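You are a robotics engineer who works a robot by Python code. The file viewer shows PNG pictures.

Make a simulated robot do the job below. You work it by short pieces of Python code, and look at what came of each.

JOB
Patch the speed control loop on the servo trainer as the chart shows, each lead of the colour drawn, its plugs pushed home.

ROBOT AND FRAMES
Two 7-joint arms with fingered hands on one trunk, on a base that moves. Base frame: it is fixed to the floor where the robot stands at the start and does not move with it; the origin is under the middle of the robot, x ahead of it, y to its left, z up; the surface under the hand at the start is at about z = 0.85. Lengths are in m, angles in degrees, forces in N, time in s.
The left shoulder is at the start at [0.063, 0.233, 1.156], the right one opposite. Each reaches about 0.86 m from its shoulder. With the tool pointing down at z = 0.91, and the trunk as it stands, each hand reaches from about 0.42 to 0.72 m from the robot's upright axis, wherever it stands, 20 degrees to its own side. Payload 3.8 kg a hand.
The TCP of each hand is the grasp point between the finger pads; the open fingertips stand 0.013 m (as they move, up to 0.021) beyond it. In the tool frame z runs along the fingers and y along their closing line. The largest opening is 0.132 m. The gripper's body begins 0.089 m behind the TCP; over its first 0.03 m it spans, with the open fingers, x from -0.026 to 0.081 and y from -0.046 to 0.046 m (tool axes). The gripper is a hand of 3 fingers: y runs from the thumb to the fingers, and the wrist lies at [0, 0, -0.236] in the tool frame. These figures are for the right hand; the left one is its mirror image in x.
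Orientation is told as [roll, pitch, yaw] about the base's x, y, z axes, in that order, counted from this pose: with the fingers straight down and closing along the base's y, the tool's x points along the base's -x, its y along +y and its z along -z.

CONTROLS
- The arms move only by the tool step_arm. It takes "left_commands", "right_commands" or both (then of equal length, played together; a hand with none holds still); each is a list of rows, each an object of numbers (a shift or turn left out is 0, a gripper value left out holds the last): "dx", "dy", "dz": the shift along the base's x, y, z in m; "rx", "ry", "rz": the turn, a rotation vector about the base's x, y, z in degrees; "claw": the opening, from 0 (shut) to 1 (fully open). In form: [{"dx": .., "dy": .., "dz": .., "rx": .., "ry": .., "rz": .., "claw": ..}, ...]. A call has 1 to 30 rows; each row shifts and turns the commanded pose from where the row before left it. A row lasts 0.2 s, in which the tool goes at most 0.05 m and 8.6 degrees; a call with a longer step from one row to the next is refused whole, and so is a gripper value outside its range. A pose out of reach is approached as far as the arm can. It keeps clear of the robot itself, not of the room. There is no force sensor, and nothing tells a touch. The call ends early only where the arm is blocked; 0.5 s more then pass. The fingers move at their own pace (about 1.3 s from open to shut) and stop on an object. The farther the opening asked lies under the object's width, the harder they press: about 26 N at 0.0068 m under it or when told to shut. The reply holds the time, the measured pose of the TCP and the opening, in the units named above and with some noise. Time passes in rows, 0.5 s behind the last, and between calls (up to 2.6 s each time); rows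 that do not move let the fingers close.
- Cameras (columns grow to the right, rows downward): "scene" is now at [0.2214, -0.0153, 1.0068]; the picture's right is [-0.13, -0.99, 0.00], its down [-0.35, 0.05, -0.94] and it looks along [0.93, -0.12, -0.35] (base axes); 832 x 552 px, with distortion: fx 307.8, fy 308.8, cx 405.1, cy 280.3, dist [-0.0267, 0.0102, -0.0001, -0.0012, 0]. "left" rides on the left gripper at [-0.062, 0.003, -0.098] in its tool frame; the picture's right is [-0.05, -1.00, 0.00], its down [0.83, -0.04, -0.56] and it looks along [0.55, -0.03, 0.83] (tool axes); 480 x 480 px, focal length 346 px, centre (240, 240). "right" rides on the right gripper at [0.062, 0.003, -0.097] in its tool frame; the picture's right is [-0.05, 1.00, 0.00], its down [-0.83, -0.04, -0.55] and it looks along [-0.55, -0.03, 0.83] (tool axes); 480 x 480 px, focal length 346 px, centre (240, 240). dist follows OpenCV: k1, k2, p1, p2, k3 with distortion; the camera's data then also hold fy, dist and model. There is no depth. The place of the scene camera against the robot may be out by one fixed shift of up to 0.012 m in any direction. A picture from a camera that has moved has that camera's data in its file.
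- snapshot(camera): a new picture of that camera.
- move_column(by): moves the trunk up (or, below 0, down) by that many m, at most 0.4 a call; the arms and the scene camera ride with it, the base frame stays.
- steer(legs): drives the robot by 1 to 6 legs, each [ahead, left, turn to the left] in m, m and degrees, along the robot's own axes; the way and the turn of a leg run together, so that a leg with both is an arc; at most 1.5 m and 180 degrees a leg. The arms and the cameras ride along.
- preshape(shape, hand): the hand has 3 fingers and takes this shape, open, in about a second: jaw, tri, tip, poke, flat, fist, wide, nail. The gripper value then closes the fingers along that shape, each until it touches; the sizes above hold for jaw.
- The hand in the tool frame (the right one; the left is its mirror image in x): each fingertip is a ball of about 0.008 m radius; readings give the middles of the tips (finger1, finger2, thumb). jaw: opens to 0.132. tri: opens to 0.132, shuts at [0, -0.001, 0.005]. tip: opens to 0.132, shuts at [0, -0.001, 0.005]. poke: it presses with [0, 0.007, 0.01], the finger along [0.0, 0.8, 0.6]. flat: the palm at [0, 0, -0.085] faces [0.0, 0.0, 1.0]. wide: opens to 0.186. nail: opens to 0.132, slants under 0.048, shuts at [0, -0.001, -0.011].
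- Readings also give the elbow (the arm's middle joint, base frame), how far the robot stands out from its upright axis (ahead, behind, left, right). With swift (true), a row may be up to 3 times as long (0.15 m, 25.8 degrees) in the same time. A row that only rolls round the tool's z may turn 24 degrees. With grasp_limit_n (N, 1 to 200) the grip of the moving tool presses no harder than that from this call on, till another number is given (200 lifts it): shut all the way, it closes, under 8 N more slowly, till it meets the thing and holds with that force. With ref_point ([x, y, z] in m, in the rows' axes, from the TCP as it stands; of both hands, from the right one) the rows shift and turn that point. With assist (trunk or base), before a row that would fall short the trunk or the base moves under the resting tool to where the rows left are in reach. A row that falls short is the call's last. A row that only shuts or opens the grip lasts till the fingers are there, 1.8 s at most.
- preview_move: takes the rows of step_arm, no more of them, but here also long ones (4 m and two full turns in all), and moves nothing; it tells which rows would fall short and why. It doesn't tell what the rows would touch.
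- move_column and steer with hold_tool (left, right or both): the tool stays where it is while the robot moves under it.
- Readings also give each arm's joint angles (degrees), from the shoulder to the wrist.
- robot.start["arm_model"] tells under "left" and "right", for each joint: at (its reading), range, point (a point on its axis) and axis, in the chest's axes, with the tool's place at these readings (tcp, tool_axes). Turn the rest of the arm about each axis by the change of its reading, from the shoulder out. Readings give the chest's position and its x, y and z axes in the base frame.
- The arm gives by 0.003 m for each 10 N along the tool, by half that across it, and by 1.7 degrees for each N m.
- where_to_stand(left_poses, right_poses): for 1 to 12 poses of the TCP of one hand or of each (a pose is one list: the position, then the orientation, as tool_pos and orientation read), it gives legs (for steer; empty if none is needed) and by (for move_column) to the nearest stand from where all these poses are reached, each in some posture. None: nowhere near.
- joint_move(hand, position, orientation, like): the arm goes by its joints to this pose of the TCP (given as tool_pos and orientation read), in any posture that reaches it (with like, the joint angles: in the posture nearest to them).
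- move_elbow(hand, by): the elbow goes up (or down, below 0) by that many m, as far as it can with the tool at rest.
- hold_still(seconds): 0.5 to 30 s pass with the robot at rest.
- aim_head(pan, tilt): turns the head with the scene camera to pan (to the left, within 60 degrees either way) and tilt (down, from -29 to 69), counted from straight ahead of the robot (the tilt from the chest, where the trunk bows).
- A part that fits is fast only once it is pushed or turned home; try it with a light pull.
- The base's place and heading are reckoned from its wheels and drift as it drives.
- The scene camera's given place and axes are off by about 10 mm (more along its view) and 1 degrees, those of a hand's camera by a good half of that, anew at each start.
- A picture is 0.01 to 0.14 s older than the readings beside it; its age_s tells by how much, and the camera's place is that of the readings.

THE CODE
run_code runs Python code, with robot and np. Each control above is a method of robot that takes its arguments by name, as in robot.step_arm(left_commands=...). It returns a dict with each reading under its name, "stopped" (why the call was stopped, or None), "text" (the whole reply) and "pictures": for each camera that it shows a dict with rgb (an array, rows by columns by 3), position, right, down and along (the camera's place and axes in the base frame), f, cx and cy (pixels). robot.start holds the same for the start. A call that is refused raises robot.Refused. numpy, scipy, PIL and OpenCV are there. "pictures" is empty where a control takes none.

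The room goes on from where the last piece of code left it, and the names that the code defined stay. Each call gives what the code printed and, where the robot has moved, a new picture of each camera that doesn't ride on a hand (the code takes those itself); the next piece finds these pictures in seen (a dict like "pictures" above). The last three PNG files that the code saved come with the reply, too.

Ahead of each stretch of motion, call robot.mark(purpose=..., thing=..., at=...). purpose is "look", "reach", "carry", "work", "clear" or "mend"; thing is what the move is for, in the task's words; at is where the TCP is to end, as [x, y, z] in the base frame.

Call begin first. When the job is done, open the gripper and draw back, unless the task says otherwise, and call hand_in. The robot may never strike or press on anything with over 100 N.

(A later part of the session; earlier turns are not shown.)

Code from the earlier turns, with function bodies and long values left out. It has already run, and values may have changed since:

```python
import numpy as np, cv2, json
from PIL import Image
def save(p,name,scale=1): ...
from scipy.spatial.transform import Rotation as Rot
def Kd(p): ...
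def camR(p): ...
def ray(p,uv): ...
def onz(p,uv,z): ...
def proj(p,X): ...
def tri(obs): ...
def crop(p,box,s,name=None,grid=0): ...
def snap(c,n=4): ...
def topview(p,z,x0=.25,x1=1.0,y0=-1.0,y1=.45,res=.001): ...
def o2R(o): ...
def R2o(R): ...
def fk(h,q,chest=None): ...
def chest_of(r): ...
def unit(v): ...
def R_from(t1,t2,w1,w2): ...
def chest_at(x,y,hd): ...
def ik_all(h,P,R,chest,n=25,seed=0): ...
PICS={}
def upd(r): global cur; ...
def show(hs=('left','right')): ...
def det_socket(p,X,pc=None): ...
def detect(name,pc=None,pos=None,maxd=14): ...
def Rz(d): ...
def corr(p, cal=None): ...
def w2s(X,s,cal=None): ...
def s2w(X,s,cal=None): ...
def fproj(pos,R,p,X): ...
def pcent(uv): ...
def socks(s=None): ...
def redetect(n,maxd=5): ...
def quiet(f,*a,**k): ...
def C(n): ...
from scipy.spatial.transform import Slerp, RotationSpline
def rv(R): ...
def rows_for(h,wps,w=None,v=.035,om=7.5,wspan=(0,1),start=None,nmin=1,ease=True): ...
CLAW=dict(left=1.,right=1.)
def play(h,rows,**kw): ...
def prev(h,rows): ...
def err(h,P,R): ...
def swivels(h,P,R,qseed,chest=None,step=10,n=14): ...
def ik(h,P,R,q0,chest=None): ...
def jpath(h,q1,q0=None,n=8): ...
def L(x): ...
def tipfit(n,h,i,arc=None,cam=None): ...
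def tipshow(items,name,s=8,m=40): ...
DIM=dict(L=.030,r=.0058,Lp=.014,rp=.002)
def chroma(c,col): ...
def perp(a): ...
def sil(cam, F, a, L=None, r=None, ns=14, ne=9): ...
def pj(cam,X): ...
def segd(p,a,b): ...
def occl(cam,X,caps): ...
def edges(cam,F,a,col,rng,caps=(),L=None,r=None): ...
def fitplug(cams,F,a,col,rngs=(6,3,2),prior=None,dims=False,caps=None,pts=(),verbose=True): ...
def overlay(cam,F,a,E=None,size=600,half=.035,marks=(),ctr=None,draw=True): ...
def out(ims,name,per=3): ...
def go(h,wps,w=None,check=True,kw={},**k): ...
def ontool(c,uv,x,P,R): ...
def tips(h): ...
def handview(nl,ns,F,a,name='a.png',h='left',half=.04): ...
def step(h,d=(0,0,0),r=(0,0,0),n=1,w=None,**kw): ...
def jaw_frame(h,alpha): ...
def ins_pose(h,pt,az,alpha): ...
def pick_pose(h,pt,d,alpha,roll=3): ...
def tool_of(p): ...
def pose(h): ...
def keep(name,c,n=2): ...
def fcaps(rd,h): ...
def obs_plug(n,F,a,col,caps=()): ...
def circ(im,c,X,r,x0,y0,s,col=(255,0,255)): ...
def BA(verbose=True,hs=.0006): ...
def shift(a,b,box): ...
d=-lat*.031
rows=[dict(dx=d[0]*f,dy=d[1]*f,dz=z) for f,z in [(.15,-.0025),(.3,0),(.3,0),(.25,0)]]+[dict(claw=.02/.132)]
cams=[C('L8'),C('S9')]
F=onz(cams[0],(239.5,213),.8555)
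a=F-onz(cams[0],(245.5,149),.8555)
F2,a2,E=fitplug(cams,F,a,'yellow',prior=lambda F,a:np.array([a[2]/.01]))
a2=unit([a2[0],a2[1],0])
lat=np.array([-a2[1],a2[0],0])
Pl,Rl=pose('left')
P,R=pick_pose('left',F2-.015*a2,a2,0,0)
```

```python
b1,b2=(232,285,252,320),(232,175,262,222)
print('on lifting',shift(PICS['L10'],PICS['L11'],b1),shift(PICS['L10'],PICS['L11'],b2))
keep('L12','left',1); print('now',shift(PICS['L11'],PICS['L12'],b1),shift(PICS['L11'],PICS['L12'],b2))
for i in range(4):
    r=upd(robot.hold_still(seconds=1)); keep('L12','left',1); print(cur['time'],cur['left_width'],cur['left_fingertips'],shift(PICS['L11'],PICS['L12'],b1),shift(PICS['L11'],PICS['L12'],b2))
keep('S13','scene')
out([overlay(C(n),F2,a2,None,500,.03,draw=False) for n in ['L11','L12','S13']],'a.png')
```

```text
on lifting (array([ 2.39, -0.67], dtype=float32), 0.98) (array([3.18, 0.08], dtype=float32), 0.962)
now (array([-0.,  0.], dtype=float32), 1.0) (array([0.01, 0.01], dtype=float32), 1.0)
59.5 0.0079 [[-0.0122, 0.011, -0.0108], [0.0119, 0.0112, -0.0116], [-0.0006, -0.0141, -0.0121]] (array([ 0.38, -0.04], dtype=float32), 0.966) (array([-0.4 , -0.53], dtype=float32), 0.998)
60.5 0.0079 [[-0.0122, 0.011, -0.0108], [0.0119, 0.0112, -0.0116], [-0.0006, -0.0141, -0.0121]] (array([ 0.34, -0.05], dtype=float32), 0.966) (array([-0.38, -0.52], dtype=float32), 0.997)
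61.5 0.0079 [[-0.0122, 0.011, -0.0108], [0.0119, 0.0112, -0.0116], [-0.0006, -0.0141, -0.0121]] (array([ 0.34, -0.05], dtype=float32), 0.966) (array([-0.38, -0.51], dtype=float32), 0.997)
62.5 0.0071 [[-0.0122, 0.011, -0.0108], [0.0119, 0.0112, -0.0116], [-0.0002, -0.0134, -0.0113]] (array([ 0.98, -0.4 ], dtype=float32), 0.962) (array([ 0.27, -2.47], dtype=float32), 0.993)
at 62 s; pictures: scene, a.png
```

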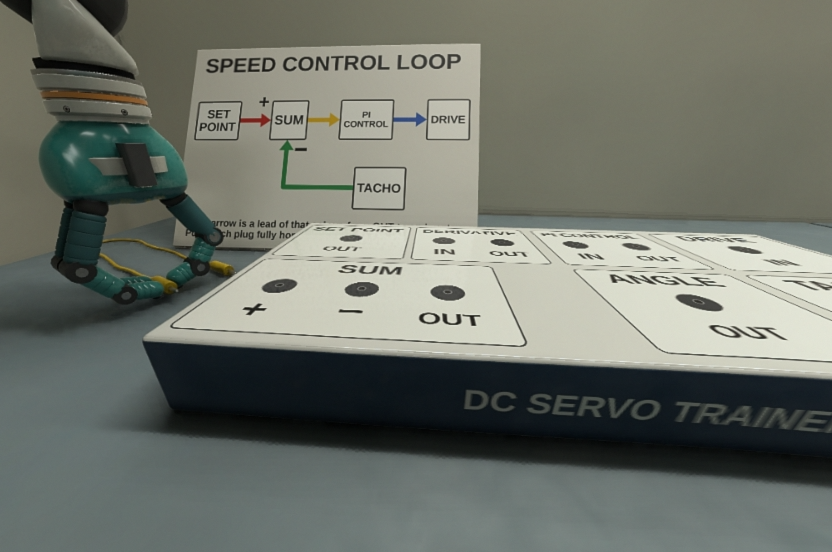

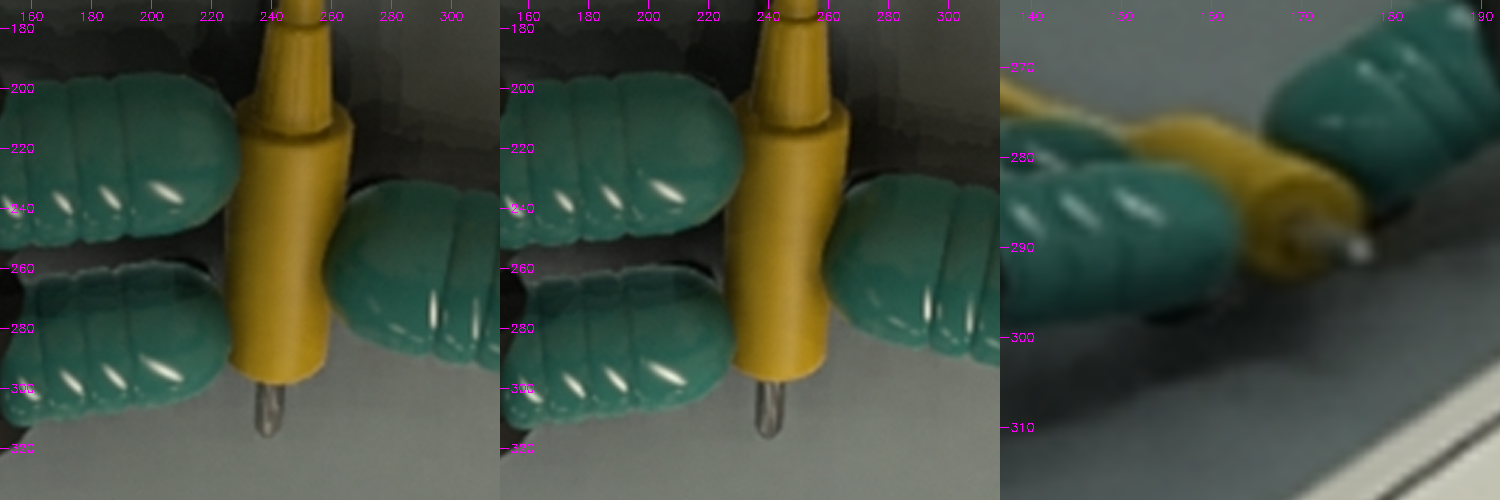

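```python
for i in range(5):
    r=upd(robot.hold_still(seconds=1)); keep('L12','left',1); print(cur['time'],cur['left_width'],cur['left_fingertips'],shift(PICS['L11'],PICS['L12'],b1),shift(PICS['L11'],PICS['L12'],b2))
keep('S13','scene')
out([overlay(C(n),F2,a2,None,500,.03,draw=False) for n in ['L11','L12','S13']],'a.png')
```

```text
63.5 0.0071 [[-0.0122, 0.011, -0.0108], [0.0119, 0.0112, -0.0116], [-0.0002, -0.0134, -0.0113]] (array([ 0.91, -0.33], dtype=float32), 0.961) (array([ 0.19, -2.54], dtype=float32), 0.993)
64.5 0.0071 [[-0.0122, 0.011, -0.0108], [0.0119, 0.0112, -0.0116], [-0.0002, -0.0134, -0.0113]] (array([ 0.91, -0.31], dtype=float32), 0.961) (array([ 0.19, -2.56], dtype=float32), 0.993)
65.5 0.0067 [[-0.0122, 0.011, -0.0108], [0.0119, 0.0112, -0.0101], [-0.0002, -0.0134, -0.0113]] (array([-0.09, -1.98], dtype=float32), 0.984) (array([ 0.58, -1.7 ], dtype=float32), 0.995)
66.5 0.0067 [[-0.0122, 0.011, -0.0108], [0.0119, 0.0112, -0.0101], [-0.0002, -0.0134, -0.0113]] (array([-0.08, -2.02], dtype=float32), 0.983) (array([ 0.56, -1.67], dtype=float32), 0.995)
67.5 0.0067 [[-0.0122, 0.011, -0.0108], [0.0119, 0.0112, -0.0101], [-0.0002, -0.0134, -0.0113]] (array([-0.08, -1.98], dtype=float32), 0.984) (array([ 0.55, -1.67], dtype=float32), 0.995)
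at 67 s; pictures: scene, a.png
```

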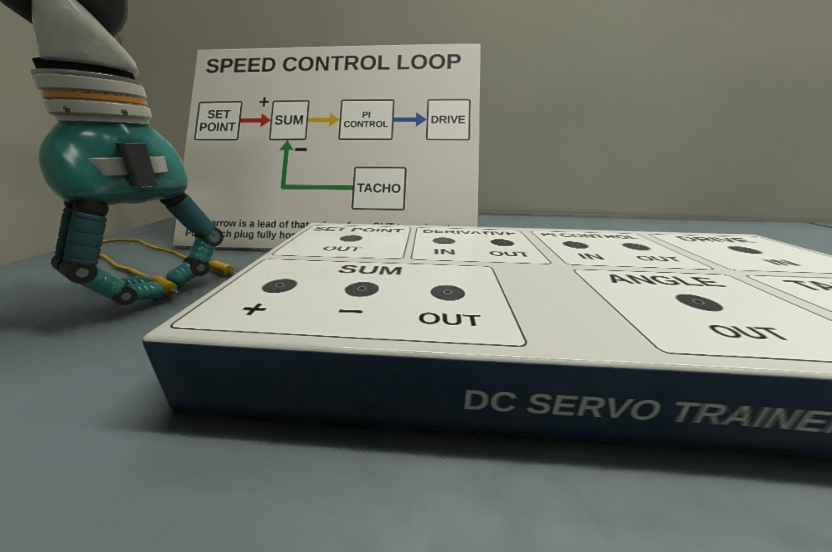

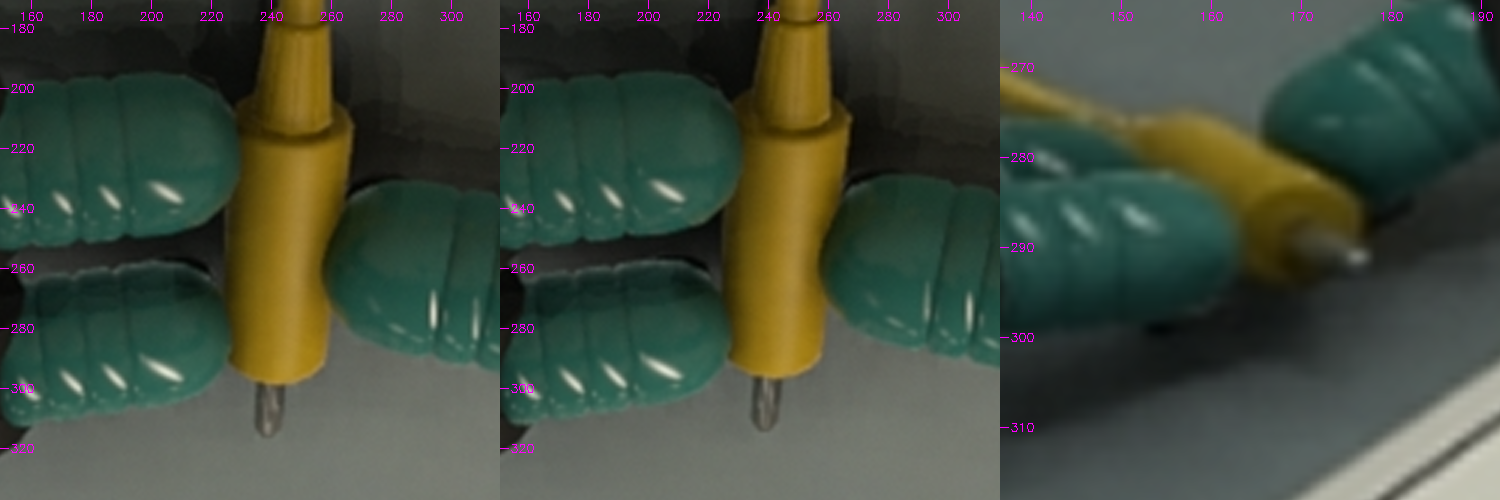

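```python
robot.mark(purpose="mend",thing="yellow lead's first plug",at=[0.497,0.069,0.847])
r=upd(robot.step_arm(left_commands=[dict(dz=-.004),dict(dz=-.002),dict(claw=.02/.132)])); CLAW['left']=.02/.132; show(['left'])
keep('L8','left',1); keep('S9','scene',1); cp=[]
cams=[C('L8'),C('S9')]
F,a,E=fitplug(cams[:1],F2,a2,'yellow',prior=lambda F,a:np.array([a[2]/.005,(F[2]-.856)/.0003]))
F2,a2=F,unit([a[0],a[1],0])
YAW=6; SP=.024
def npose(h,F,a,sp=None,yaw=None):
    yaw=YAW if yaw is None else yaw
    d=Rz(-yaw if h=='left' else yaw)@unit([a[0],a[1],0]); P,R=pick_pose(h,F-(sp or SP)*unit([a[0],a[1],0]),d,0,0); return P,R
Pl,Rl=pose('left'); P,R=npose('left',F2,a2); P[2]=Pl[2]; print(P-Pl,rv(R@Rl.T))
r=go('left',[(P,R),(P+[0,0,-.004],R)],v=.005)
keep('L7','left',1); keep('S8','scene',1)
r=upd(robot.step_arm(left_commands=[dict(claw=0.)],grasp_limit_n=5)); CLAW['left']=0; show(['left'])
keep('L10','left',1); keep('S11','scene',1)
r=step('left',(0,0,.011),n=2)
keep('L11','left',1); keep('S12','scene',1)
out([overlay(C(n),F2,a2,None,500,.03,draw=False) for n in ['L7','L10','L11','S8','S11','S12']],'a.png')
```

```text
t 69.1 stopped None base [0.0555, -0.2514, 5.2] chest [0.0715, -0.2486, 1.1376] head [4.9, 25.0]
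left [0.494, 0.0611, 0.8482] [0.4, -0.2, 68.3] w 0.0192 q [101.2, 75.8, -94.5, 108.7, -86.7, 68.6, 26.7] elb [0.2907, 0.2488, 1.1903] 
   tips [[-0.0115, 0.0179, -0.0098], [0.0116, 0.0183, -0.01], [-0.0003, -0.0197, -0.0113]]
F [0.488  0.0479 0.8552] a [-0.3835 -0.9235 -0.0023] dims [0.03  0.006] n [38] rms 0.46 sd mm [0.1  0.27 0.34] deg [0.3 0.3]
[0.004  0.0075 0.    ] [-0.2526 -0.2033 -6.9829]
t 70.2 stopped None base [0.0555, -0.2514, 5.2] chest [0.0703, -0.2477, 1.1374] head [4.9, 25.0]
left [0.4972, 0.0681, 0.846] [0.1, 0.1, 61.5] w 0.0202 q [100.3, 76.3, -94.0, 107.4, -86.3, 68.3, 17.9] elb [0.2884, 0.2478, 1.1922] 
   tips [[-0.012, 0.016, -0.0099], [0.0115, 0.0183, -0.0106], [-0.0004, -0.0196, -0.0125]]
err mm [-0.2 -1.2  2.1] deg [-0.04  0.11  0.05]
t 70.9 stopped None base [0.0555, -0.2514, 5.2] chest [0.0706, -0.2476, 1.1373] head [4.9, 25.0]
left [0.4971, 0.0673, 0.8467] [-0.2, 0.0, 61.3] w 0.01 q [100.3, 76.3, -94.0, 107.5, -86.4, 68.2, 17.8] elb [0.2843, 0.2497, 1.1902] 
   tips [[-0.0117, 0.0109, -0.0108], [0.0119, 0.011, -0.0109], [-0.0004, -0.0144, -0.0118]]
t 71.8 stopped None base [0.0555, -0.2514, 5.2] chest [0.0702, -0.2483, 1.1382] head [4.9, 25.0]
left [0.4964, 0.0687, 0.8556] [-0.1, -0.1, 61.3] w 0.0074 q [101.0, 77.1, -93.5, 108.1, -85.8, 69.2, 17.8] elb [0.282, 0.2497, 1.1967] 
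   tips [[-0.0117, 0.0109, -0.0108], [0.0119, 0.011, -0.0109], [0.0012, -0.0132, -0.0135]]
moved [-0.3  2.4  8.7] [-0.01  0.    0.03]
at 72 s; pictures: scene, a.png
```

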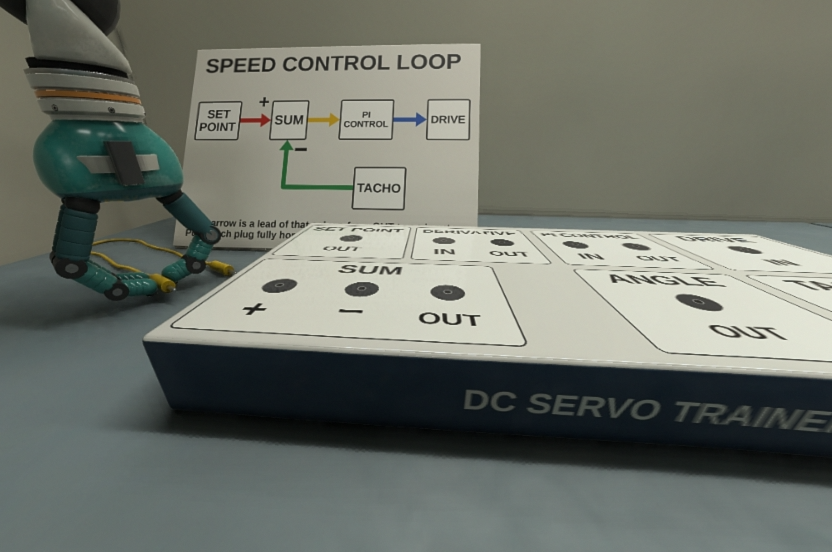

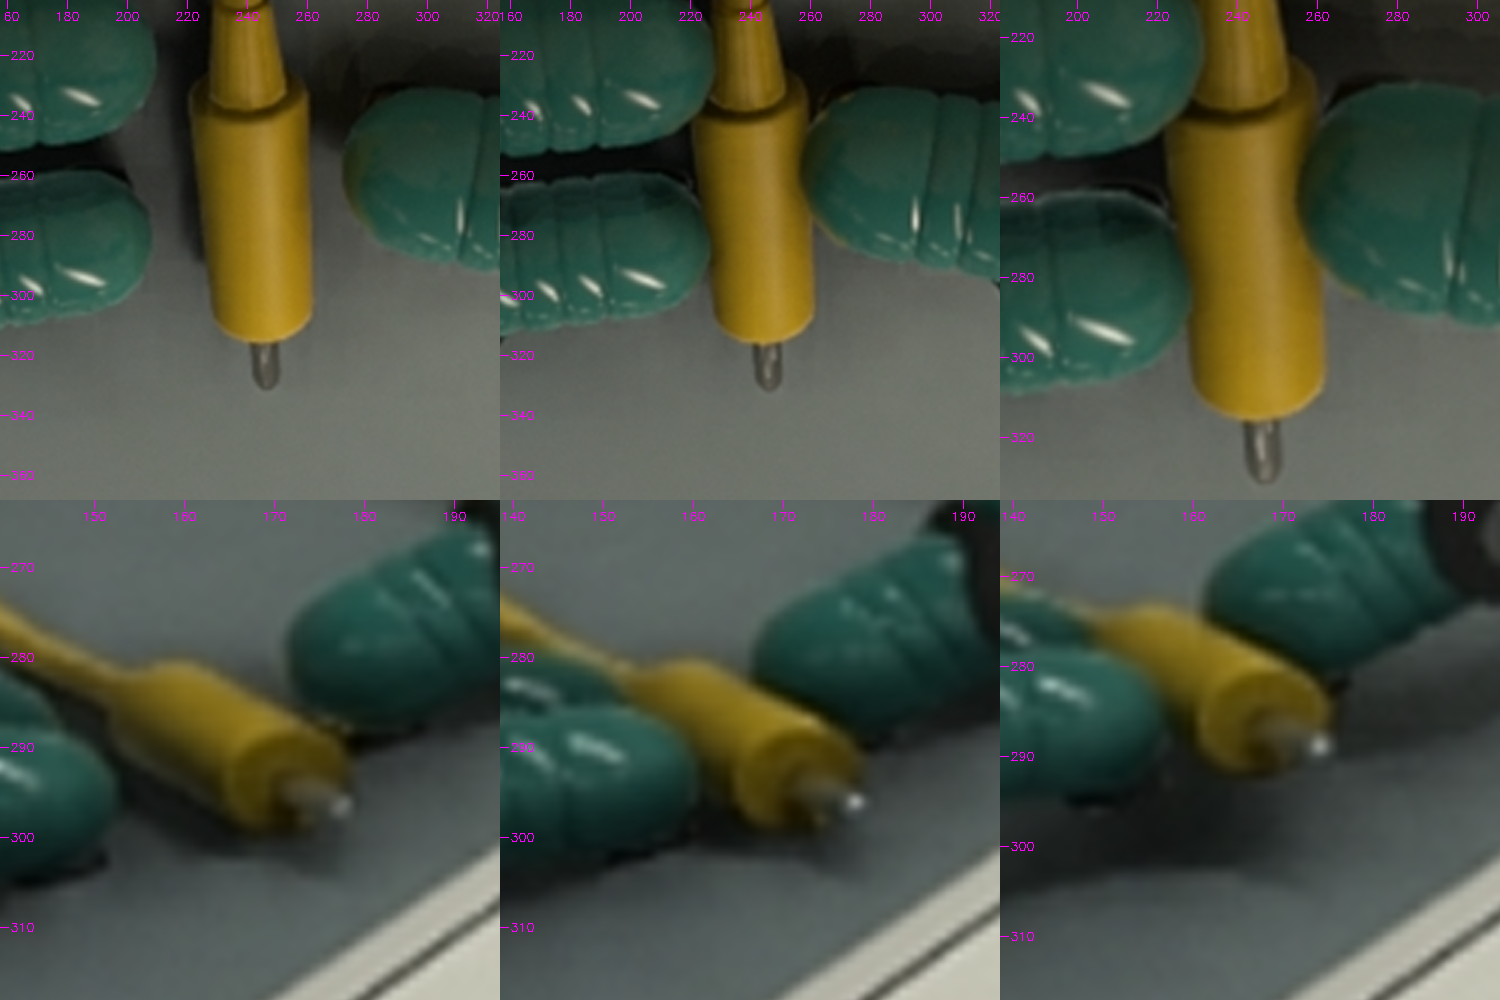

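```python
c=C('S12'); Pl,Rl=tool_of(PICS['L11'])
im=crop(PICS['S12'],(0,0,240,220),5,None,20)
for z,r_,col in [(-.1,.028,(255,255,0)),(-.14,.036,(255,0,255)),(-.16,.036,(255,0,255)),(-.18,.036,(255,0,255)),(-.236,.04,(0,255,255))]:
    for an in np.linspace(0,6.28,60):
        q=pj(c,Pl+Rl@np.array([r_*np.cos(an),(r_ if z<-.1 else .046)*np.sin(an),z]))[0]; cv2.circle(im,(int((q[0]+.5)*5),int((q[1]+.5)*5)),1,col,-1)
Image.fromarray(im).save('a.png')
c=C('S4'); Pl,Rl=tool_of(PICS['L3']); im=crop(PICS['S4'],(0,20,220,220),5,None,20)
for z,r_,col in [(-.14,.036,(255,0,255)),(-.16,.036,(255,0,255)),(-.18,.036,(255,0,255))]:
    for an in np.linspace(0,6.28,60):
        q=pj(c,Pl+Rl@np.array([r_*np.cos(an),r_*np.sin(an),z]))[0]; cv2.circle(im,(int((q[0]+.5)*5),int((q[1]-20+.5)*5)),1,col,-1)
circ(im,c,Pl-.236*Rl[:,2],.04,0,20,5,(0,255,255)); Image.fromarray(im).save('b.png')
def inhand(nl,ns,F,a,col,h,pr=True,show_=None):
    cp=fcaps(PICS[nl]['rd'],h); cams=[C(nl)]+([C(ns)] if ns else []); Pt,Rt=tool_of(PICS[nl])
    F,a,E=fitplug(cams,F,a,col,caps=[cp]*len(cams),rngs=(5,3,2))
    print('in tool: F',(Rt.T@(F-Pt)*1e3).round(1),'a',Rt.T@a)
    if show_: out([overlay(c,F,a,e,600,.03) for c,e in zip(cams,E)],show_)
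    return F,a,Rt.T@(F-Pt),Rt.T@a
F,a,Ft,At=inhand('L11','S12',F2+[0,0,.007],a2,'yellow','left',show_='c.png')
```

```text
F [0.4882 0.049  0.8627] a [-0.3795 -0.9251  0.0159] dims [0.03  0.006] n [20, 27] rms 0.69 sd mm [0.1  0.17 0.19] deg [0.3 0.7]
in tool: F [23.7 -3.1 -8.6] a [ 0.9938 -0.1099 -0.0144]
at 72 s; pictures: a.png, b.png, c.png
```

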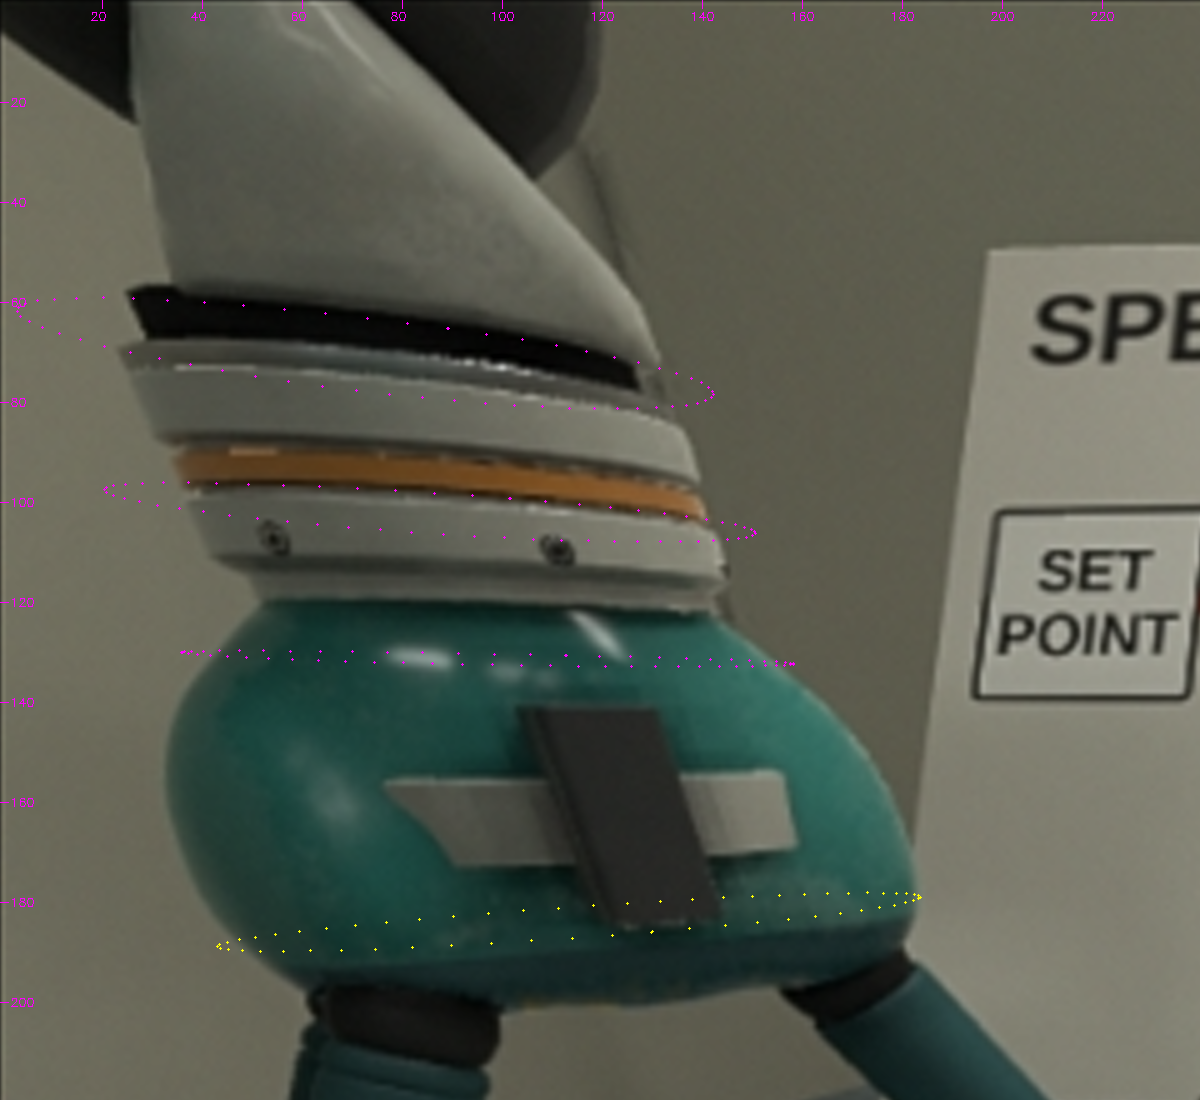

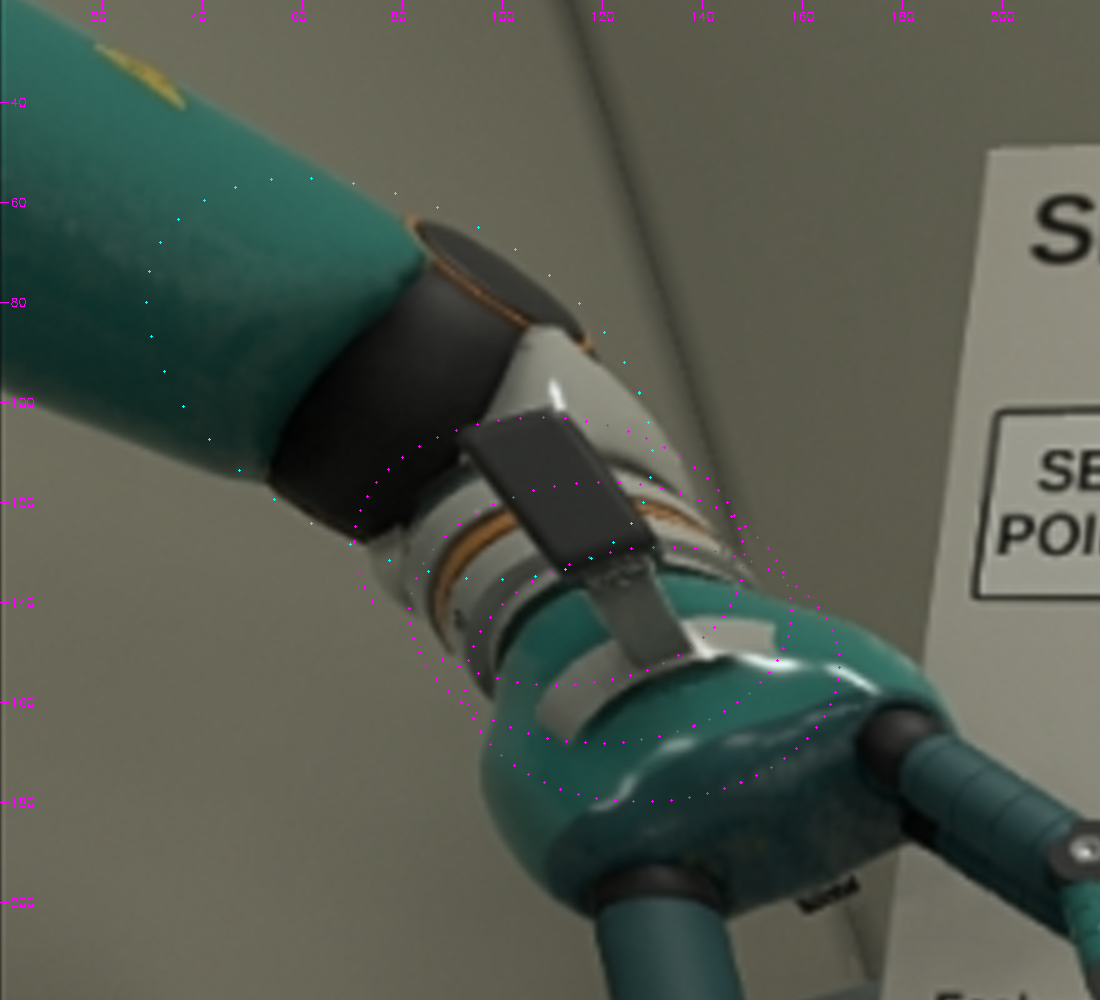

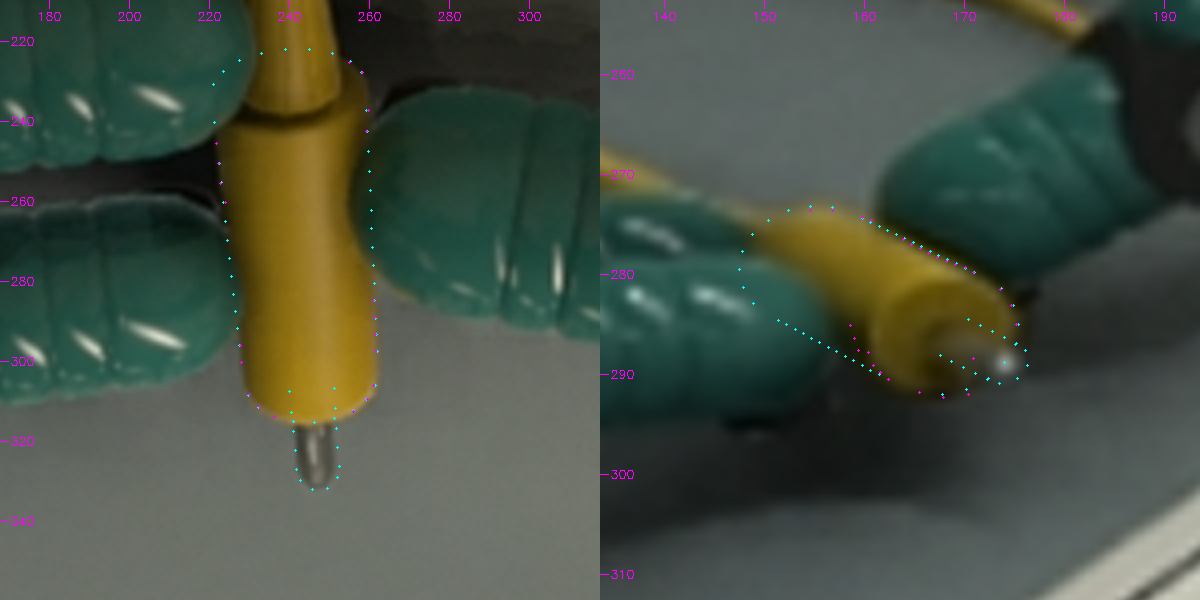

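```python
def ins(h,tip,psi,Ft,At,phi=0):
    # pose with the pin's tip at 'tip', plug upright (phi: extra pitch of the hand, wrist up), fingers toward azimuth psi
    d=np.array([np.cos(np.radians(psi)),np.sin(np.radians(psi)),0]); R=R_from(At,[0,0,1.],[0,0,-1],d)
    R=Rot.from_rotvec(np.cross([0,0,1],d)*np.radians(phi)).as_matrix()@R
    return np.array(tip)-R@(Ft+At*DIM['Lp']),R
SK=socks(); print(SK['sumo'])
Pi,Ri=ins('left',SK['sumo']+[0,0,.03],-58,Ft,At,2); print(Pi,Ri,Pi-.236*Ri[:,2])
swivels('left',Pi,Ri,[31,49,-28,131,-106,30,-113],step=15,n=8)
Pl,Rl=pose('left'); q0=ik('left',Pl+[0,-.02,.1],Rl,cur['left_joint angles'])
def jpath(h,q1,q0=None,n=8,Ft=None,At=None):
    q0=np.array(cur[h+'_joint angles'] if q0 is None else q0)
    for t in np.linspace(0,1,n+1):
        p,r,pts=fk(h,q0+(q1-q0)*t,chest_of(cur)); print('%.2f'%t,'tcp',p.round(3),'wrist',pts[5].round(3),'elbow',pts[3].round(3),'x',r[:,0].round(2),'z',r[:,2].round(2))
q1=ik('left',Pi,Ri,[31,49,-28,131,-106,30,-113]); jpath('left',q1,q0)
```

```text
[ 0.4542 -0.2131  0.8984]
[ 0.4596 -0.2209  0.9661] [[ 0.0825  0.8441  0.5298]
 [ 0.0755  0.5248 -0.8479]
 [-0.9937  0.1099 -0.0205]] [ 0.3346 -0.0208  0.971 ]
  -8 [  20.  -31.   16.  132. -125.   94. -159.] [ 0.103 -0.17   0.854] 0.0000
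   0 [  17.  -23.   10.  132. -121.   87. -154.] [ 0.092 -0.129  0.833] 0.0000
   9 [  16.  -14.    4.  132. -118.   78. -149.] [ 0.086 -0.083  0.817] 0.0000
  12 [  16.   -4.   -1.  132. -116.   69. -144.] [ 0.084 -0.034  0.809] 0.0000
  11 [  16.    5.   -6.  132. -114.   60. -139.] [0.086 0.017 0.808] 0.0000
  11 [  18.   15.  -11.  132. -114.   51. -134.] [0.094 0.066 0.816] 0.0000
  11 [  20.   24.  -16.  132. -114.   42. -129.] [0.106 0.112 0.83 ] 0.0000
  11 [  22.   32.  -21.  132. -116.   33. -122.] [0.121 0.151 0.851] 0.0000
  11 [  25.   39.  -26.  133. -120.   26. -114.] [0.137 0.182 0.873] 0.0000
  11 [  28.   44.  -31.  133. -126.   20. -105.] [0.151 0.203 0.894] 0.0000
  11 [  31.   48.  -35.  133. -134.   17.  -95.] [0.163 0.217 0.911] 0.0000
  10 [  34.   51.  -38.  133. -143.   14.  -84.] [0.172 0.226 0.924] 0.0000
  10 [  35.   53.  -41.  133. -153.   13.  -73.] [0.179 0.233 0.935] 0.0000
   1 [  37.   55.  -43.  133. -163.   12.  -63.] [0.186 0.238 0.945] 0.0000
  -8 [  39.   56.  -45.  133. -173.   11.  -52.] [0.191 0.242 0.953] 0.0000
0.00 tcp [0.497 0.051 0.954] wrist [0.497 0.052 1.19 ] elbow [0.274 0.246 1.233] x [-0.48 -0.88  0.  ] z [ 0. -0. -1.]
0.12 tcp [ 0.499 -0.006  0.91 ] wrist [0.49  0.019 1.145] elbow [0.295 0.241 1.193] x [-0.79 -0.61  0.04] z [ 0.04 -0.11 -0.99]
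0.25 tcp [ 0.49  -0.069  0.876] wrist [ 0.475 -0.007  1.103] elbow [0.306 0.235 1.146] x [-0.96 -0.26  0.01] z [ 0.06 -0.26 -0.96]
0.38 tcp [ 0.474 -0.132  0.857] wrist [ 0.455 -0.028  1.068] elbow [0.307 0.23  1.095] x [-0.99  0.06 -0.12] z [ 0.08 -0.44 -0.89]
0.50 tcp [ 0.457 -0.188  0.856] wrist [ 0.433 -0.041  1.039] elbow [0.295 0.224 1.042] x [-0.9   0.27 -0.34] z [ 0.1  -0.62 -0.78]
0.62 tcp [ 0.445 -0.231  0.873] wrist [ 0.409 -0.047  1.017] elbow [0.272 0.217 0.991] x [-0.73  0.33 -0.6 ] z [ 0.15 -0.78 -0.61]
0.75 tcp [ 0.442 -0.253  0.902] wrist [ 0.385 -0.045  0.999] elbow [0.236 0.208 0.944] x [-0.5   0.25 -0.83] z [ 0.24 -0.88 -0.41]
0.88 tcp [ 0.448 -0.25   0.935] wrist [ 0.36  -0.036  0.984] elbow [0.191 0.197 0.904] x [-0.22  0.13 -0.97] z [ 0.37 -0.9  -0.21]
1.00 tcp [ 0.46  -0.221  0.966] wrist [ 0.334 -0.021  0.971] elbow [0.137 0.182 0.873] x [ 0.08  0.08 -0.99] z [ 0.53 -0.85 -0.02]
at 72 s; pictures: none, as the robot has not moved
```

```python
def slerp(Ra,Rb,f): return Slerp([0,1],Rot.from_matrix([Ra,Rb]))(f).as_matrix()
Pl,Rl=pose('left'); Pi,Ri=ins('left',SK['sumo']+[0,0,.03],-58,Ft,At,2)
wps=[(Pl+[0,-.002,.03],Rl),(Pl+[-.003,-.03,.10],slerp(Rl,Ri,.15)),(np.array([.47,-.13,1.0]),slerp(Rl,Ri,.7)),(Pi+[0,.005,.015],Ri),(Pi,Ri)]
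rows=rows_for('left',wps,v=.025,om=7); prev('left',rows)
robot.mark(purpose="carry",thing="yellow lead's first plug to SUM OUT",at=L(Pi-[0,0,.043]))
r=go('left',wps,v=.025,om=7)
save(keep('L13','left',1),'a.png',2); keep('S14','scene',1)
```

```text
24 rows: left hand would fall short: row 10, 11, 12, 13, 14, 15, 16, 17, 18, 19, 20, 21, 22, 23 (row 10: joint 4 at its end (1 is at the shoulder); short by 0.007 m and 3.0 degrees; another posture of the arm reaches the last pose; with assist the robot looks for a place from which the rows are in reach)
left fingertips at the last pose, as now bent (base frame): [[0.462, -0.209, 0.98], [0.464, -0.208, 0.957], [0.442, -0.219, 0.966]]
NOT RUN: left hand would fall short: row 10, 11, 12, 13, 14, 15, 16, 17, 18, 19, 20, 21, 22, 23 (row 10: joint 4 at its end (1 is at the shoulder); short by 0.007 m and 3.0 degrees; another posture of the arm reaches the last pose; with assist the robot looks for a place from which the rows are in reach)
left fingertips at the last pose, as now bent (base frame): [[0.462, -0.209, 0.98], [0.464, -0.208, 0.957], [0.442, -0.219, 0.966]]
at 72 s; pictures: scene, a.png
```

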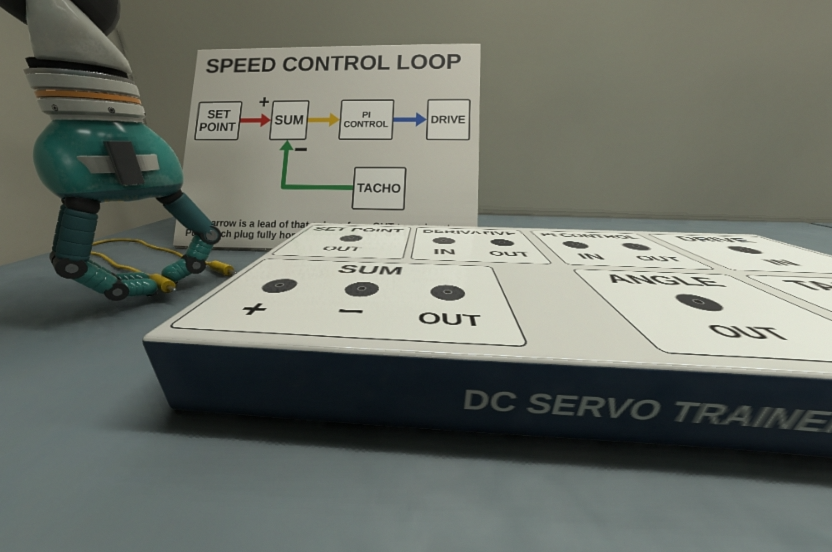

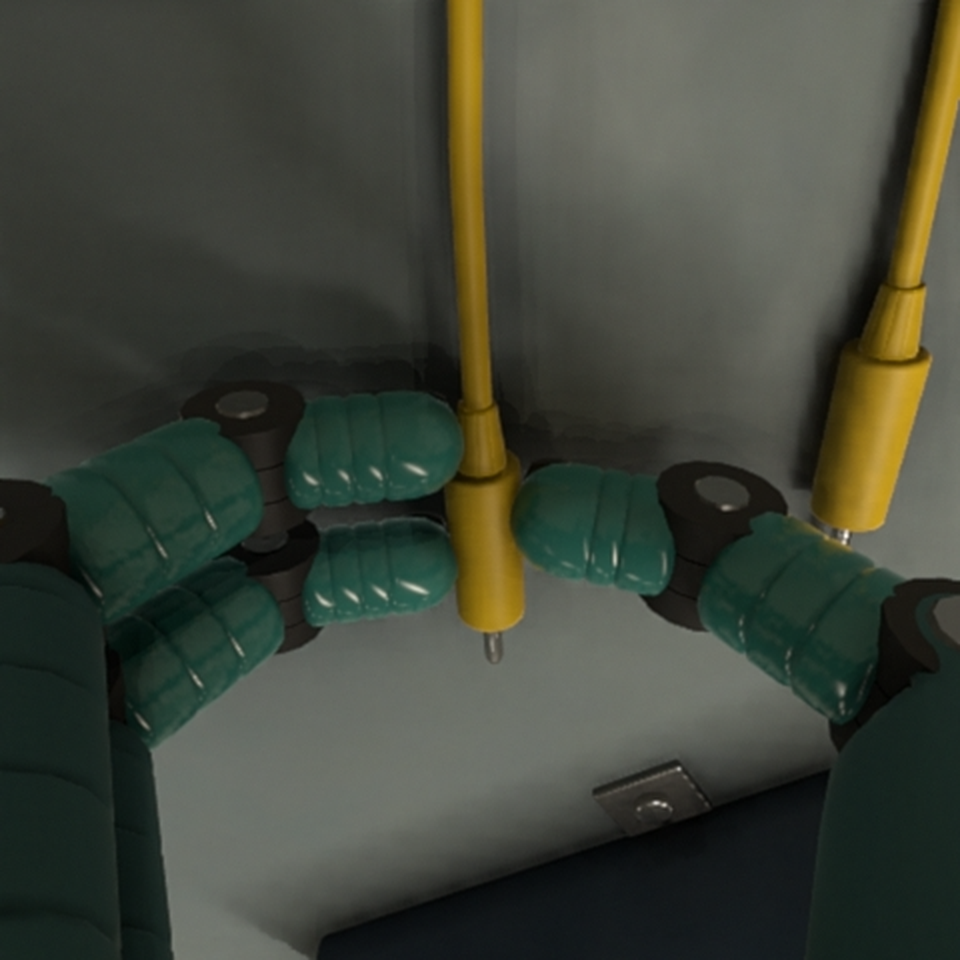

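```python
def simrows(h,rows,start=None):
    P,R=start or pose(h); o=[]
    for x in rows:
        P=P+np.array([x.get(k,0) for k in('dx','dy','dz')]); R=Rot.from_rotvec([x.get(k,0) for k in('rx','ry','rz')],degrees=True).as_matrix()@R; o.append((P,R))
    return o
def shoulder(h): return fk(h,cur[h+'_joint angles'],chest_of(cur))[2][1]
def wdist(h,rows): return np.array([np.linalg.norm(P-.236*R[:,2]-shoulder(h)) for P,R in simrows(h,rows)]).round(2)
print(wdist('left',rows))
for psi in (-58,-66):
  Pi,Ri=ins('left',SK['sumo']+[0,0,.03],psi,Ft,At,2)
  for mid in ([.51,-.15,.975],[.53,-.15,.975]):
    wps=[(Pl+[0,-.002,.03],Rl),(Pl+[.012,-.035,.095],slerp(Rl,Ri,.15)),(np.array(mid),slerp(Rl,Ri,.6)),(Pi+[.008,.005,.012],slerp(Rl,Ri,.95)),(Pi,Ri)]
    rows=rows_for('left',wps,v=.025,om=7); print(psi,mid,wdist('left',rows).min()); prev('left',rows)
```

```text
[0.41 0.4  0.38 0.36 0.34 0.32 0.3  0.28 0.26 0.24 0.23 0.22 0.21 0.2  0.2  0.2  0.21 0.22 0.23 0.24 0.26 0.28 0.29 0.3 ]
-58 [0.51, -0.15, 0.975] 0.24
24 rows: every row is in reach
left fingertips at the last pose, as now bent (base frame): [[0.462, -0.209, 0.98], [0.464, -0.208, 0.956], [0.442, -0.219, 0.966]]
-58 [0.53, -0.15, 0.975] 0.26
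24 rows: every row is in reach
left fingertips at the last pose, as now bent (base frame): [[0.462, -0.209, 0.98], [0.464, -0.207, 0.956], [0.442, -0.219, 0.966]]
-66 [0.51, -0.15, 0.975] 0.25
24 rows: every row is in reach
left fingertips at the last pose, as now bent (base frame): [[0.463, -0.211, 0.98], [0.465, -0.209, 0.956], [0.441, -0.218, 0.966]]
-66 [0.53, -0.15, 0.975] 0.27
24 rows: every row is in reach
left fingertips at the last pose, as now bent (base frame): [[0.463, -0.211, 0.98], [0.465, -0.209, 0.956], [0.441, -0.218, 0.965]]
at 72 s; pictures: scene
```

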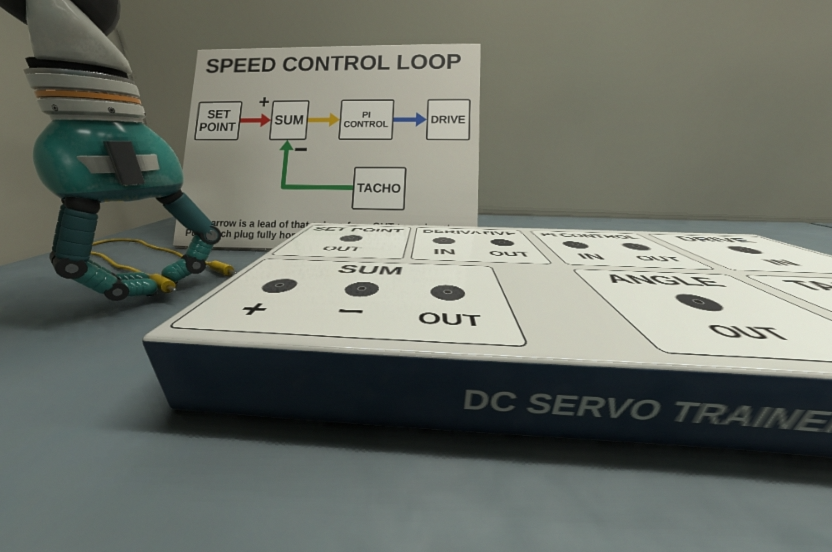

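```python
HS=np.array([[sx*12,y,z,r] for sx in(1,-1) for y,z,r in[(12,-11,9),(33,-11,10),(44,-25,10),(55,-38,12),(45,-62,11),(35,-85,13)]]+[[0,-13,-12,9],[0,-35,-13,10],[0,-46,-26,11],[0,-56,-38,12],[0,-45,-62,12],[0,20,-112,28],[0,-20,-112,28],[0,0,-112,28],[0,0,-165,31],[0,0,-200,33],[0,0,-236,38],[-66,0,-105,18]])*1e-3
def frame():
    S=socks(); ey=unit(S['sump']-S['tacho']); ex=np.cross(ey,[0,0,1]); return S['sump'],ex,ey
def clear(h,poses,Ft=None,At=None,plugs=()):
    o,ex,ey=frame(); res=[]
    H=HS.copy()
    if h=='right': H[:,0]*=-1
    if Ft is not None: H=np.vstack([H,np.r_[Ft+At*.012,.002],np.r_[Ft,.006]])
    for P,R in poses:
        X=P+H[:,:3]@R.T; u,v=(X-o)@ex,(X-o)@ey; z=X[:,2]
        d=np.linalg.norm(np.maximum(0,np.c_[np.abs(u-.05)-.123,np.abs(v+.205)-.25,z-(o[2]-.0008)]),axis=1)-H[:,3]
        dch=np.linalg.norm(np.maximum(0,np.c_[-((u-.200)*.866-(z-.85)*.5),np.abs(v-.085)-.215,z-1.115]),axis=1)-H[:,3]
        dp=min([np.min(np.linalg.norm(np.c_[X[:,:2]-socks()[k][:2],np.maximum(0,z-.945)],axis=1)-H[:,3]-.006) for k in plugs]+[1])
        res.append([d.min(),(z-H[:,3]).min()-.85,dch.min(),dp])
    return (np.array(res)*1e3).round().astype(int).T
o,ex,ey=frame(); print([((np.array(X)-o)@ex,(np.array(X)-o)@ey) for X in ([.6148,.179,.85],[.809,-.222,1.11],[.375,-.065,.895])])
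Pi,Ri=ins('left',SK['sumo']+[0,0,.03],-62,Ft,At,2)
wps=[(Pl+[0,-.002,.03],Rl),(Pl+[.012,-.035,.10],slerp(Rl,Ri,.15)),(np.array([.52,-.15,.98]),slerp(Rl,Ri,.6)),(Pi+[.008,.005,.012],slerp(Rl,Ri,.95)),(Pi,Ri)]
rows=rows_for('left',wps,v=.025,om=7); cl_=clear('left',simrows('left',rows),Ft,At); print(cl_[:3])
if cl_[0].min()>15:
    robot.mark(purpose="carry",thing="yellow lead's first plug to SUM OUT",at=L(Pi-[0,0,.043]))
    r=go('left',wps,v=.025,om=7)
    save(keep('L13','left',1),'a.png',2); keep('S14','scene',1)
```

```text
[(np.float64(0.201596587838703), np.float64(0.26047197158697644)), (np.float64(0.3516065225297646), np.float64(-0.1590654635651009)), (np.float64(-0.06302166859939269), np.float64(0.043637430151202736))]
[[ 77  79  83  83  82  77  70  66  65  58  56  56  56  56  56  55  53  51  49  47  45  44  36  31]
 [ 20  43  63  82  95  98 100 101 102 103 104 104 104 104 103 103 100  98  96  94  93  91  84  78]
 [ 87 101 117 129 139 145 152 158 159 159 159 159 158 158 157 159 162 166 171 175 179 182 182 181]]
t 77.0 stopped None base [0.0555, -0.2514, 5.2] chest [0.0705, -0.2483, 1.1377] head [4.9, 25.0]
left [0.4592, -0.2241, 0.9677] [82.8, -83.7, -145.0] w 0.0062 q [41.9, 58.4, -47.0, 131.2, -159.3, 5.8, -62.5] elb [0.2046, 0.2451, 0.9698] 
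   tips [[-0.0125, 0.0106, -0.0103], [0.0124, 0.0105, -0.0105], [0.0, -0.0127, -0.0115]]
err mm [1.1 0.  0.6] deg [-0.33 -0.09 -0.23]
at 78 s; pictures: scene, a.png
```

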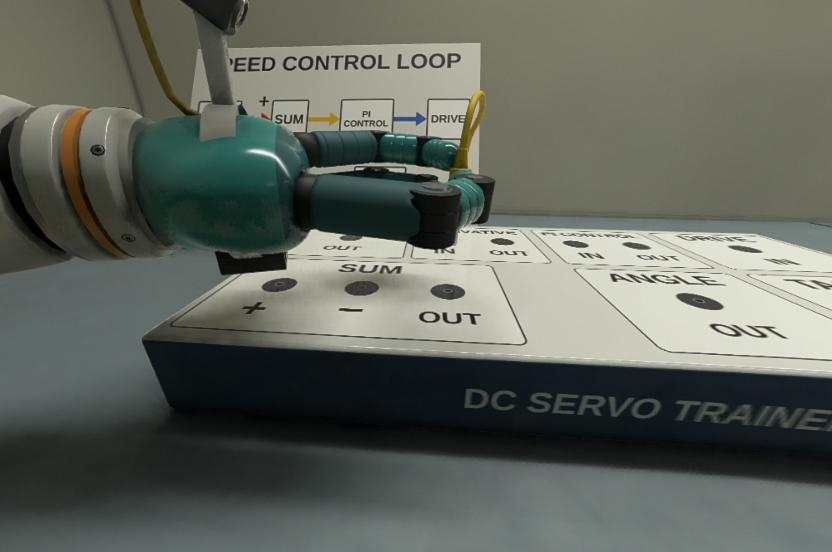

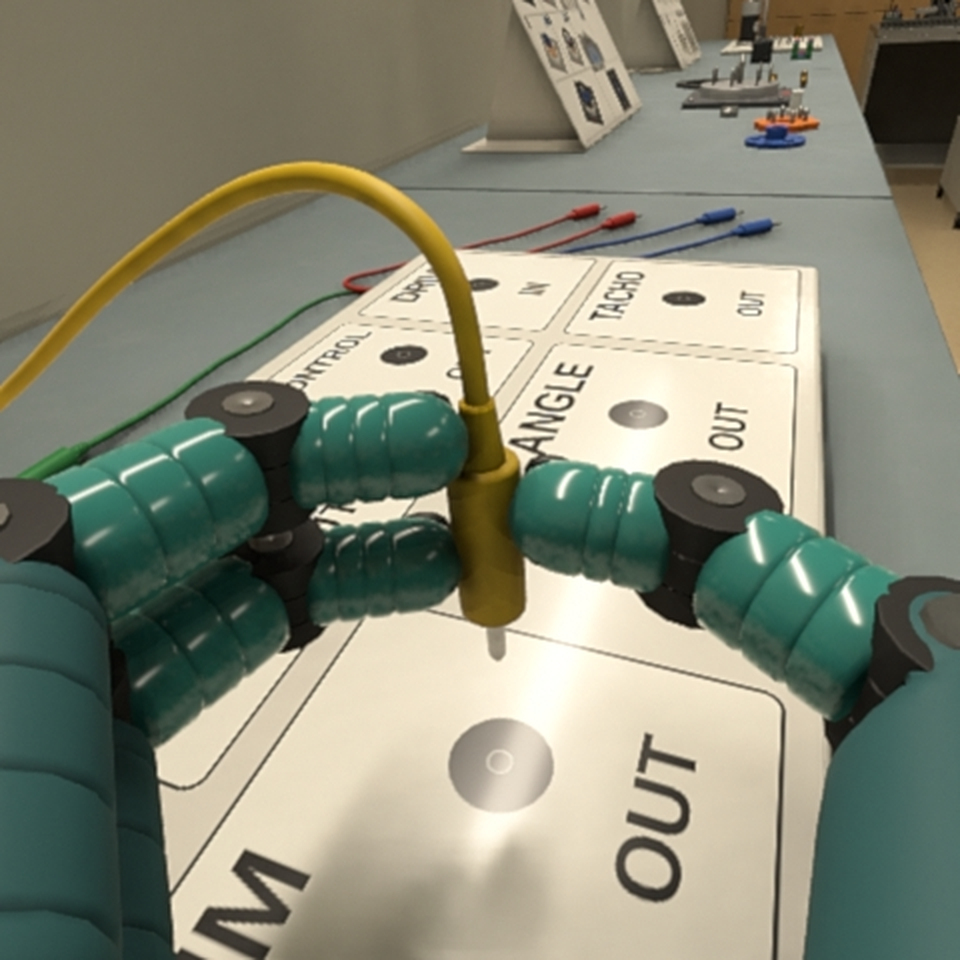

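```python
crop(PICS['S14'],(0,0,520,320),3,'a.png',40)
crop(PICS['L13'],(190,190,310,420),5,'b.png',10)
print(cur['time'])
```

```text
77.0
at 78 s; pictures: a.png, b.png
```

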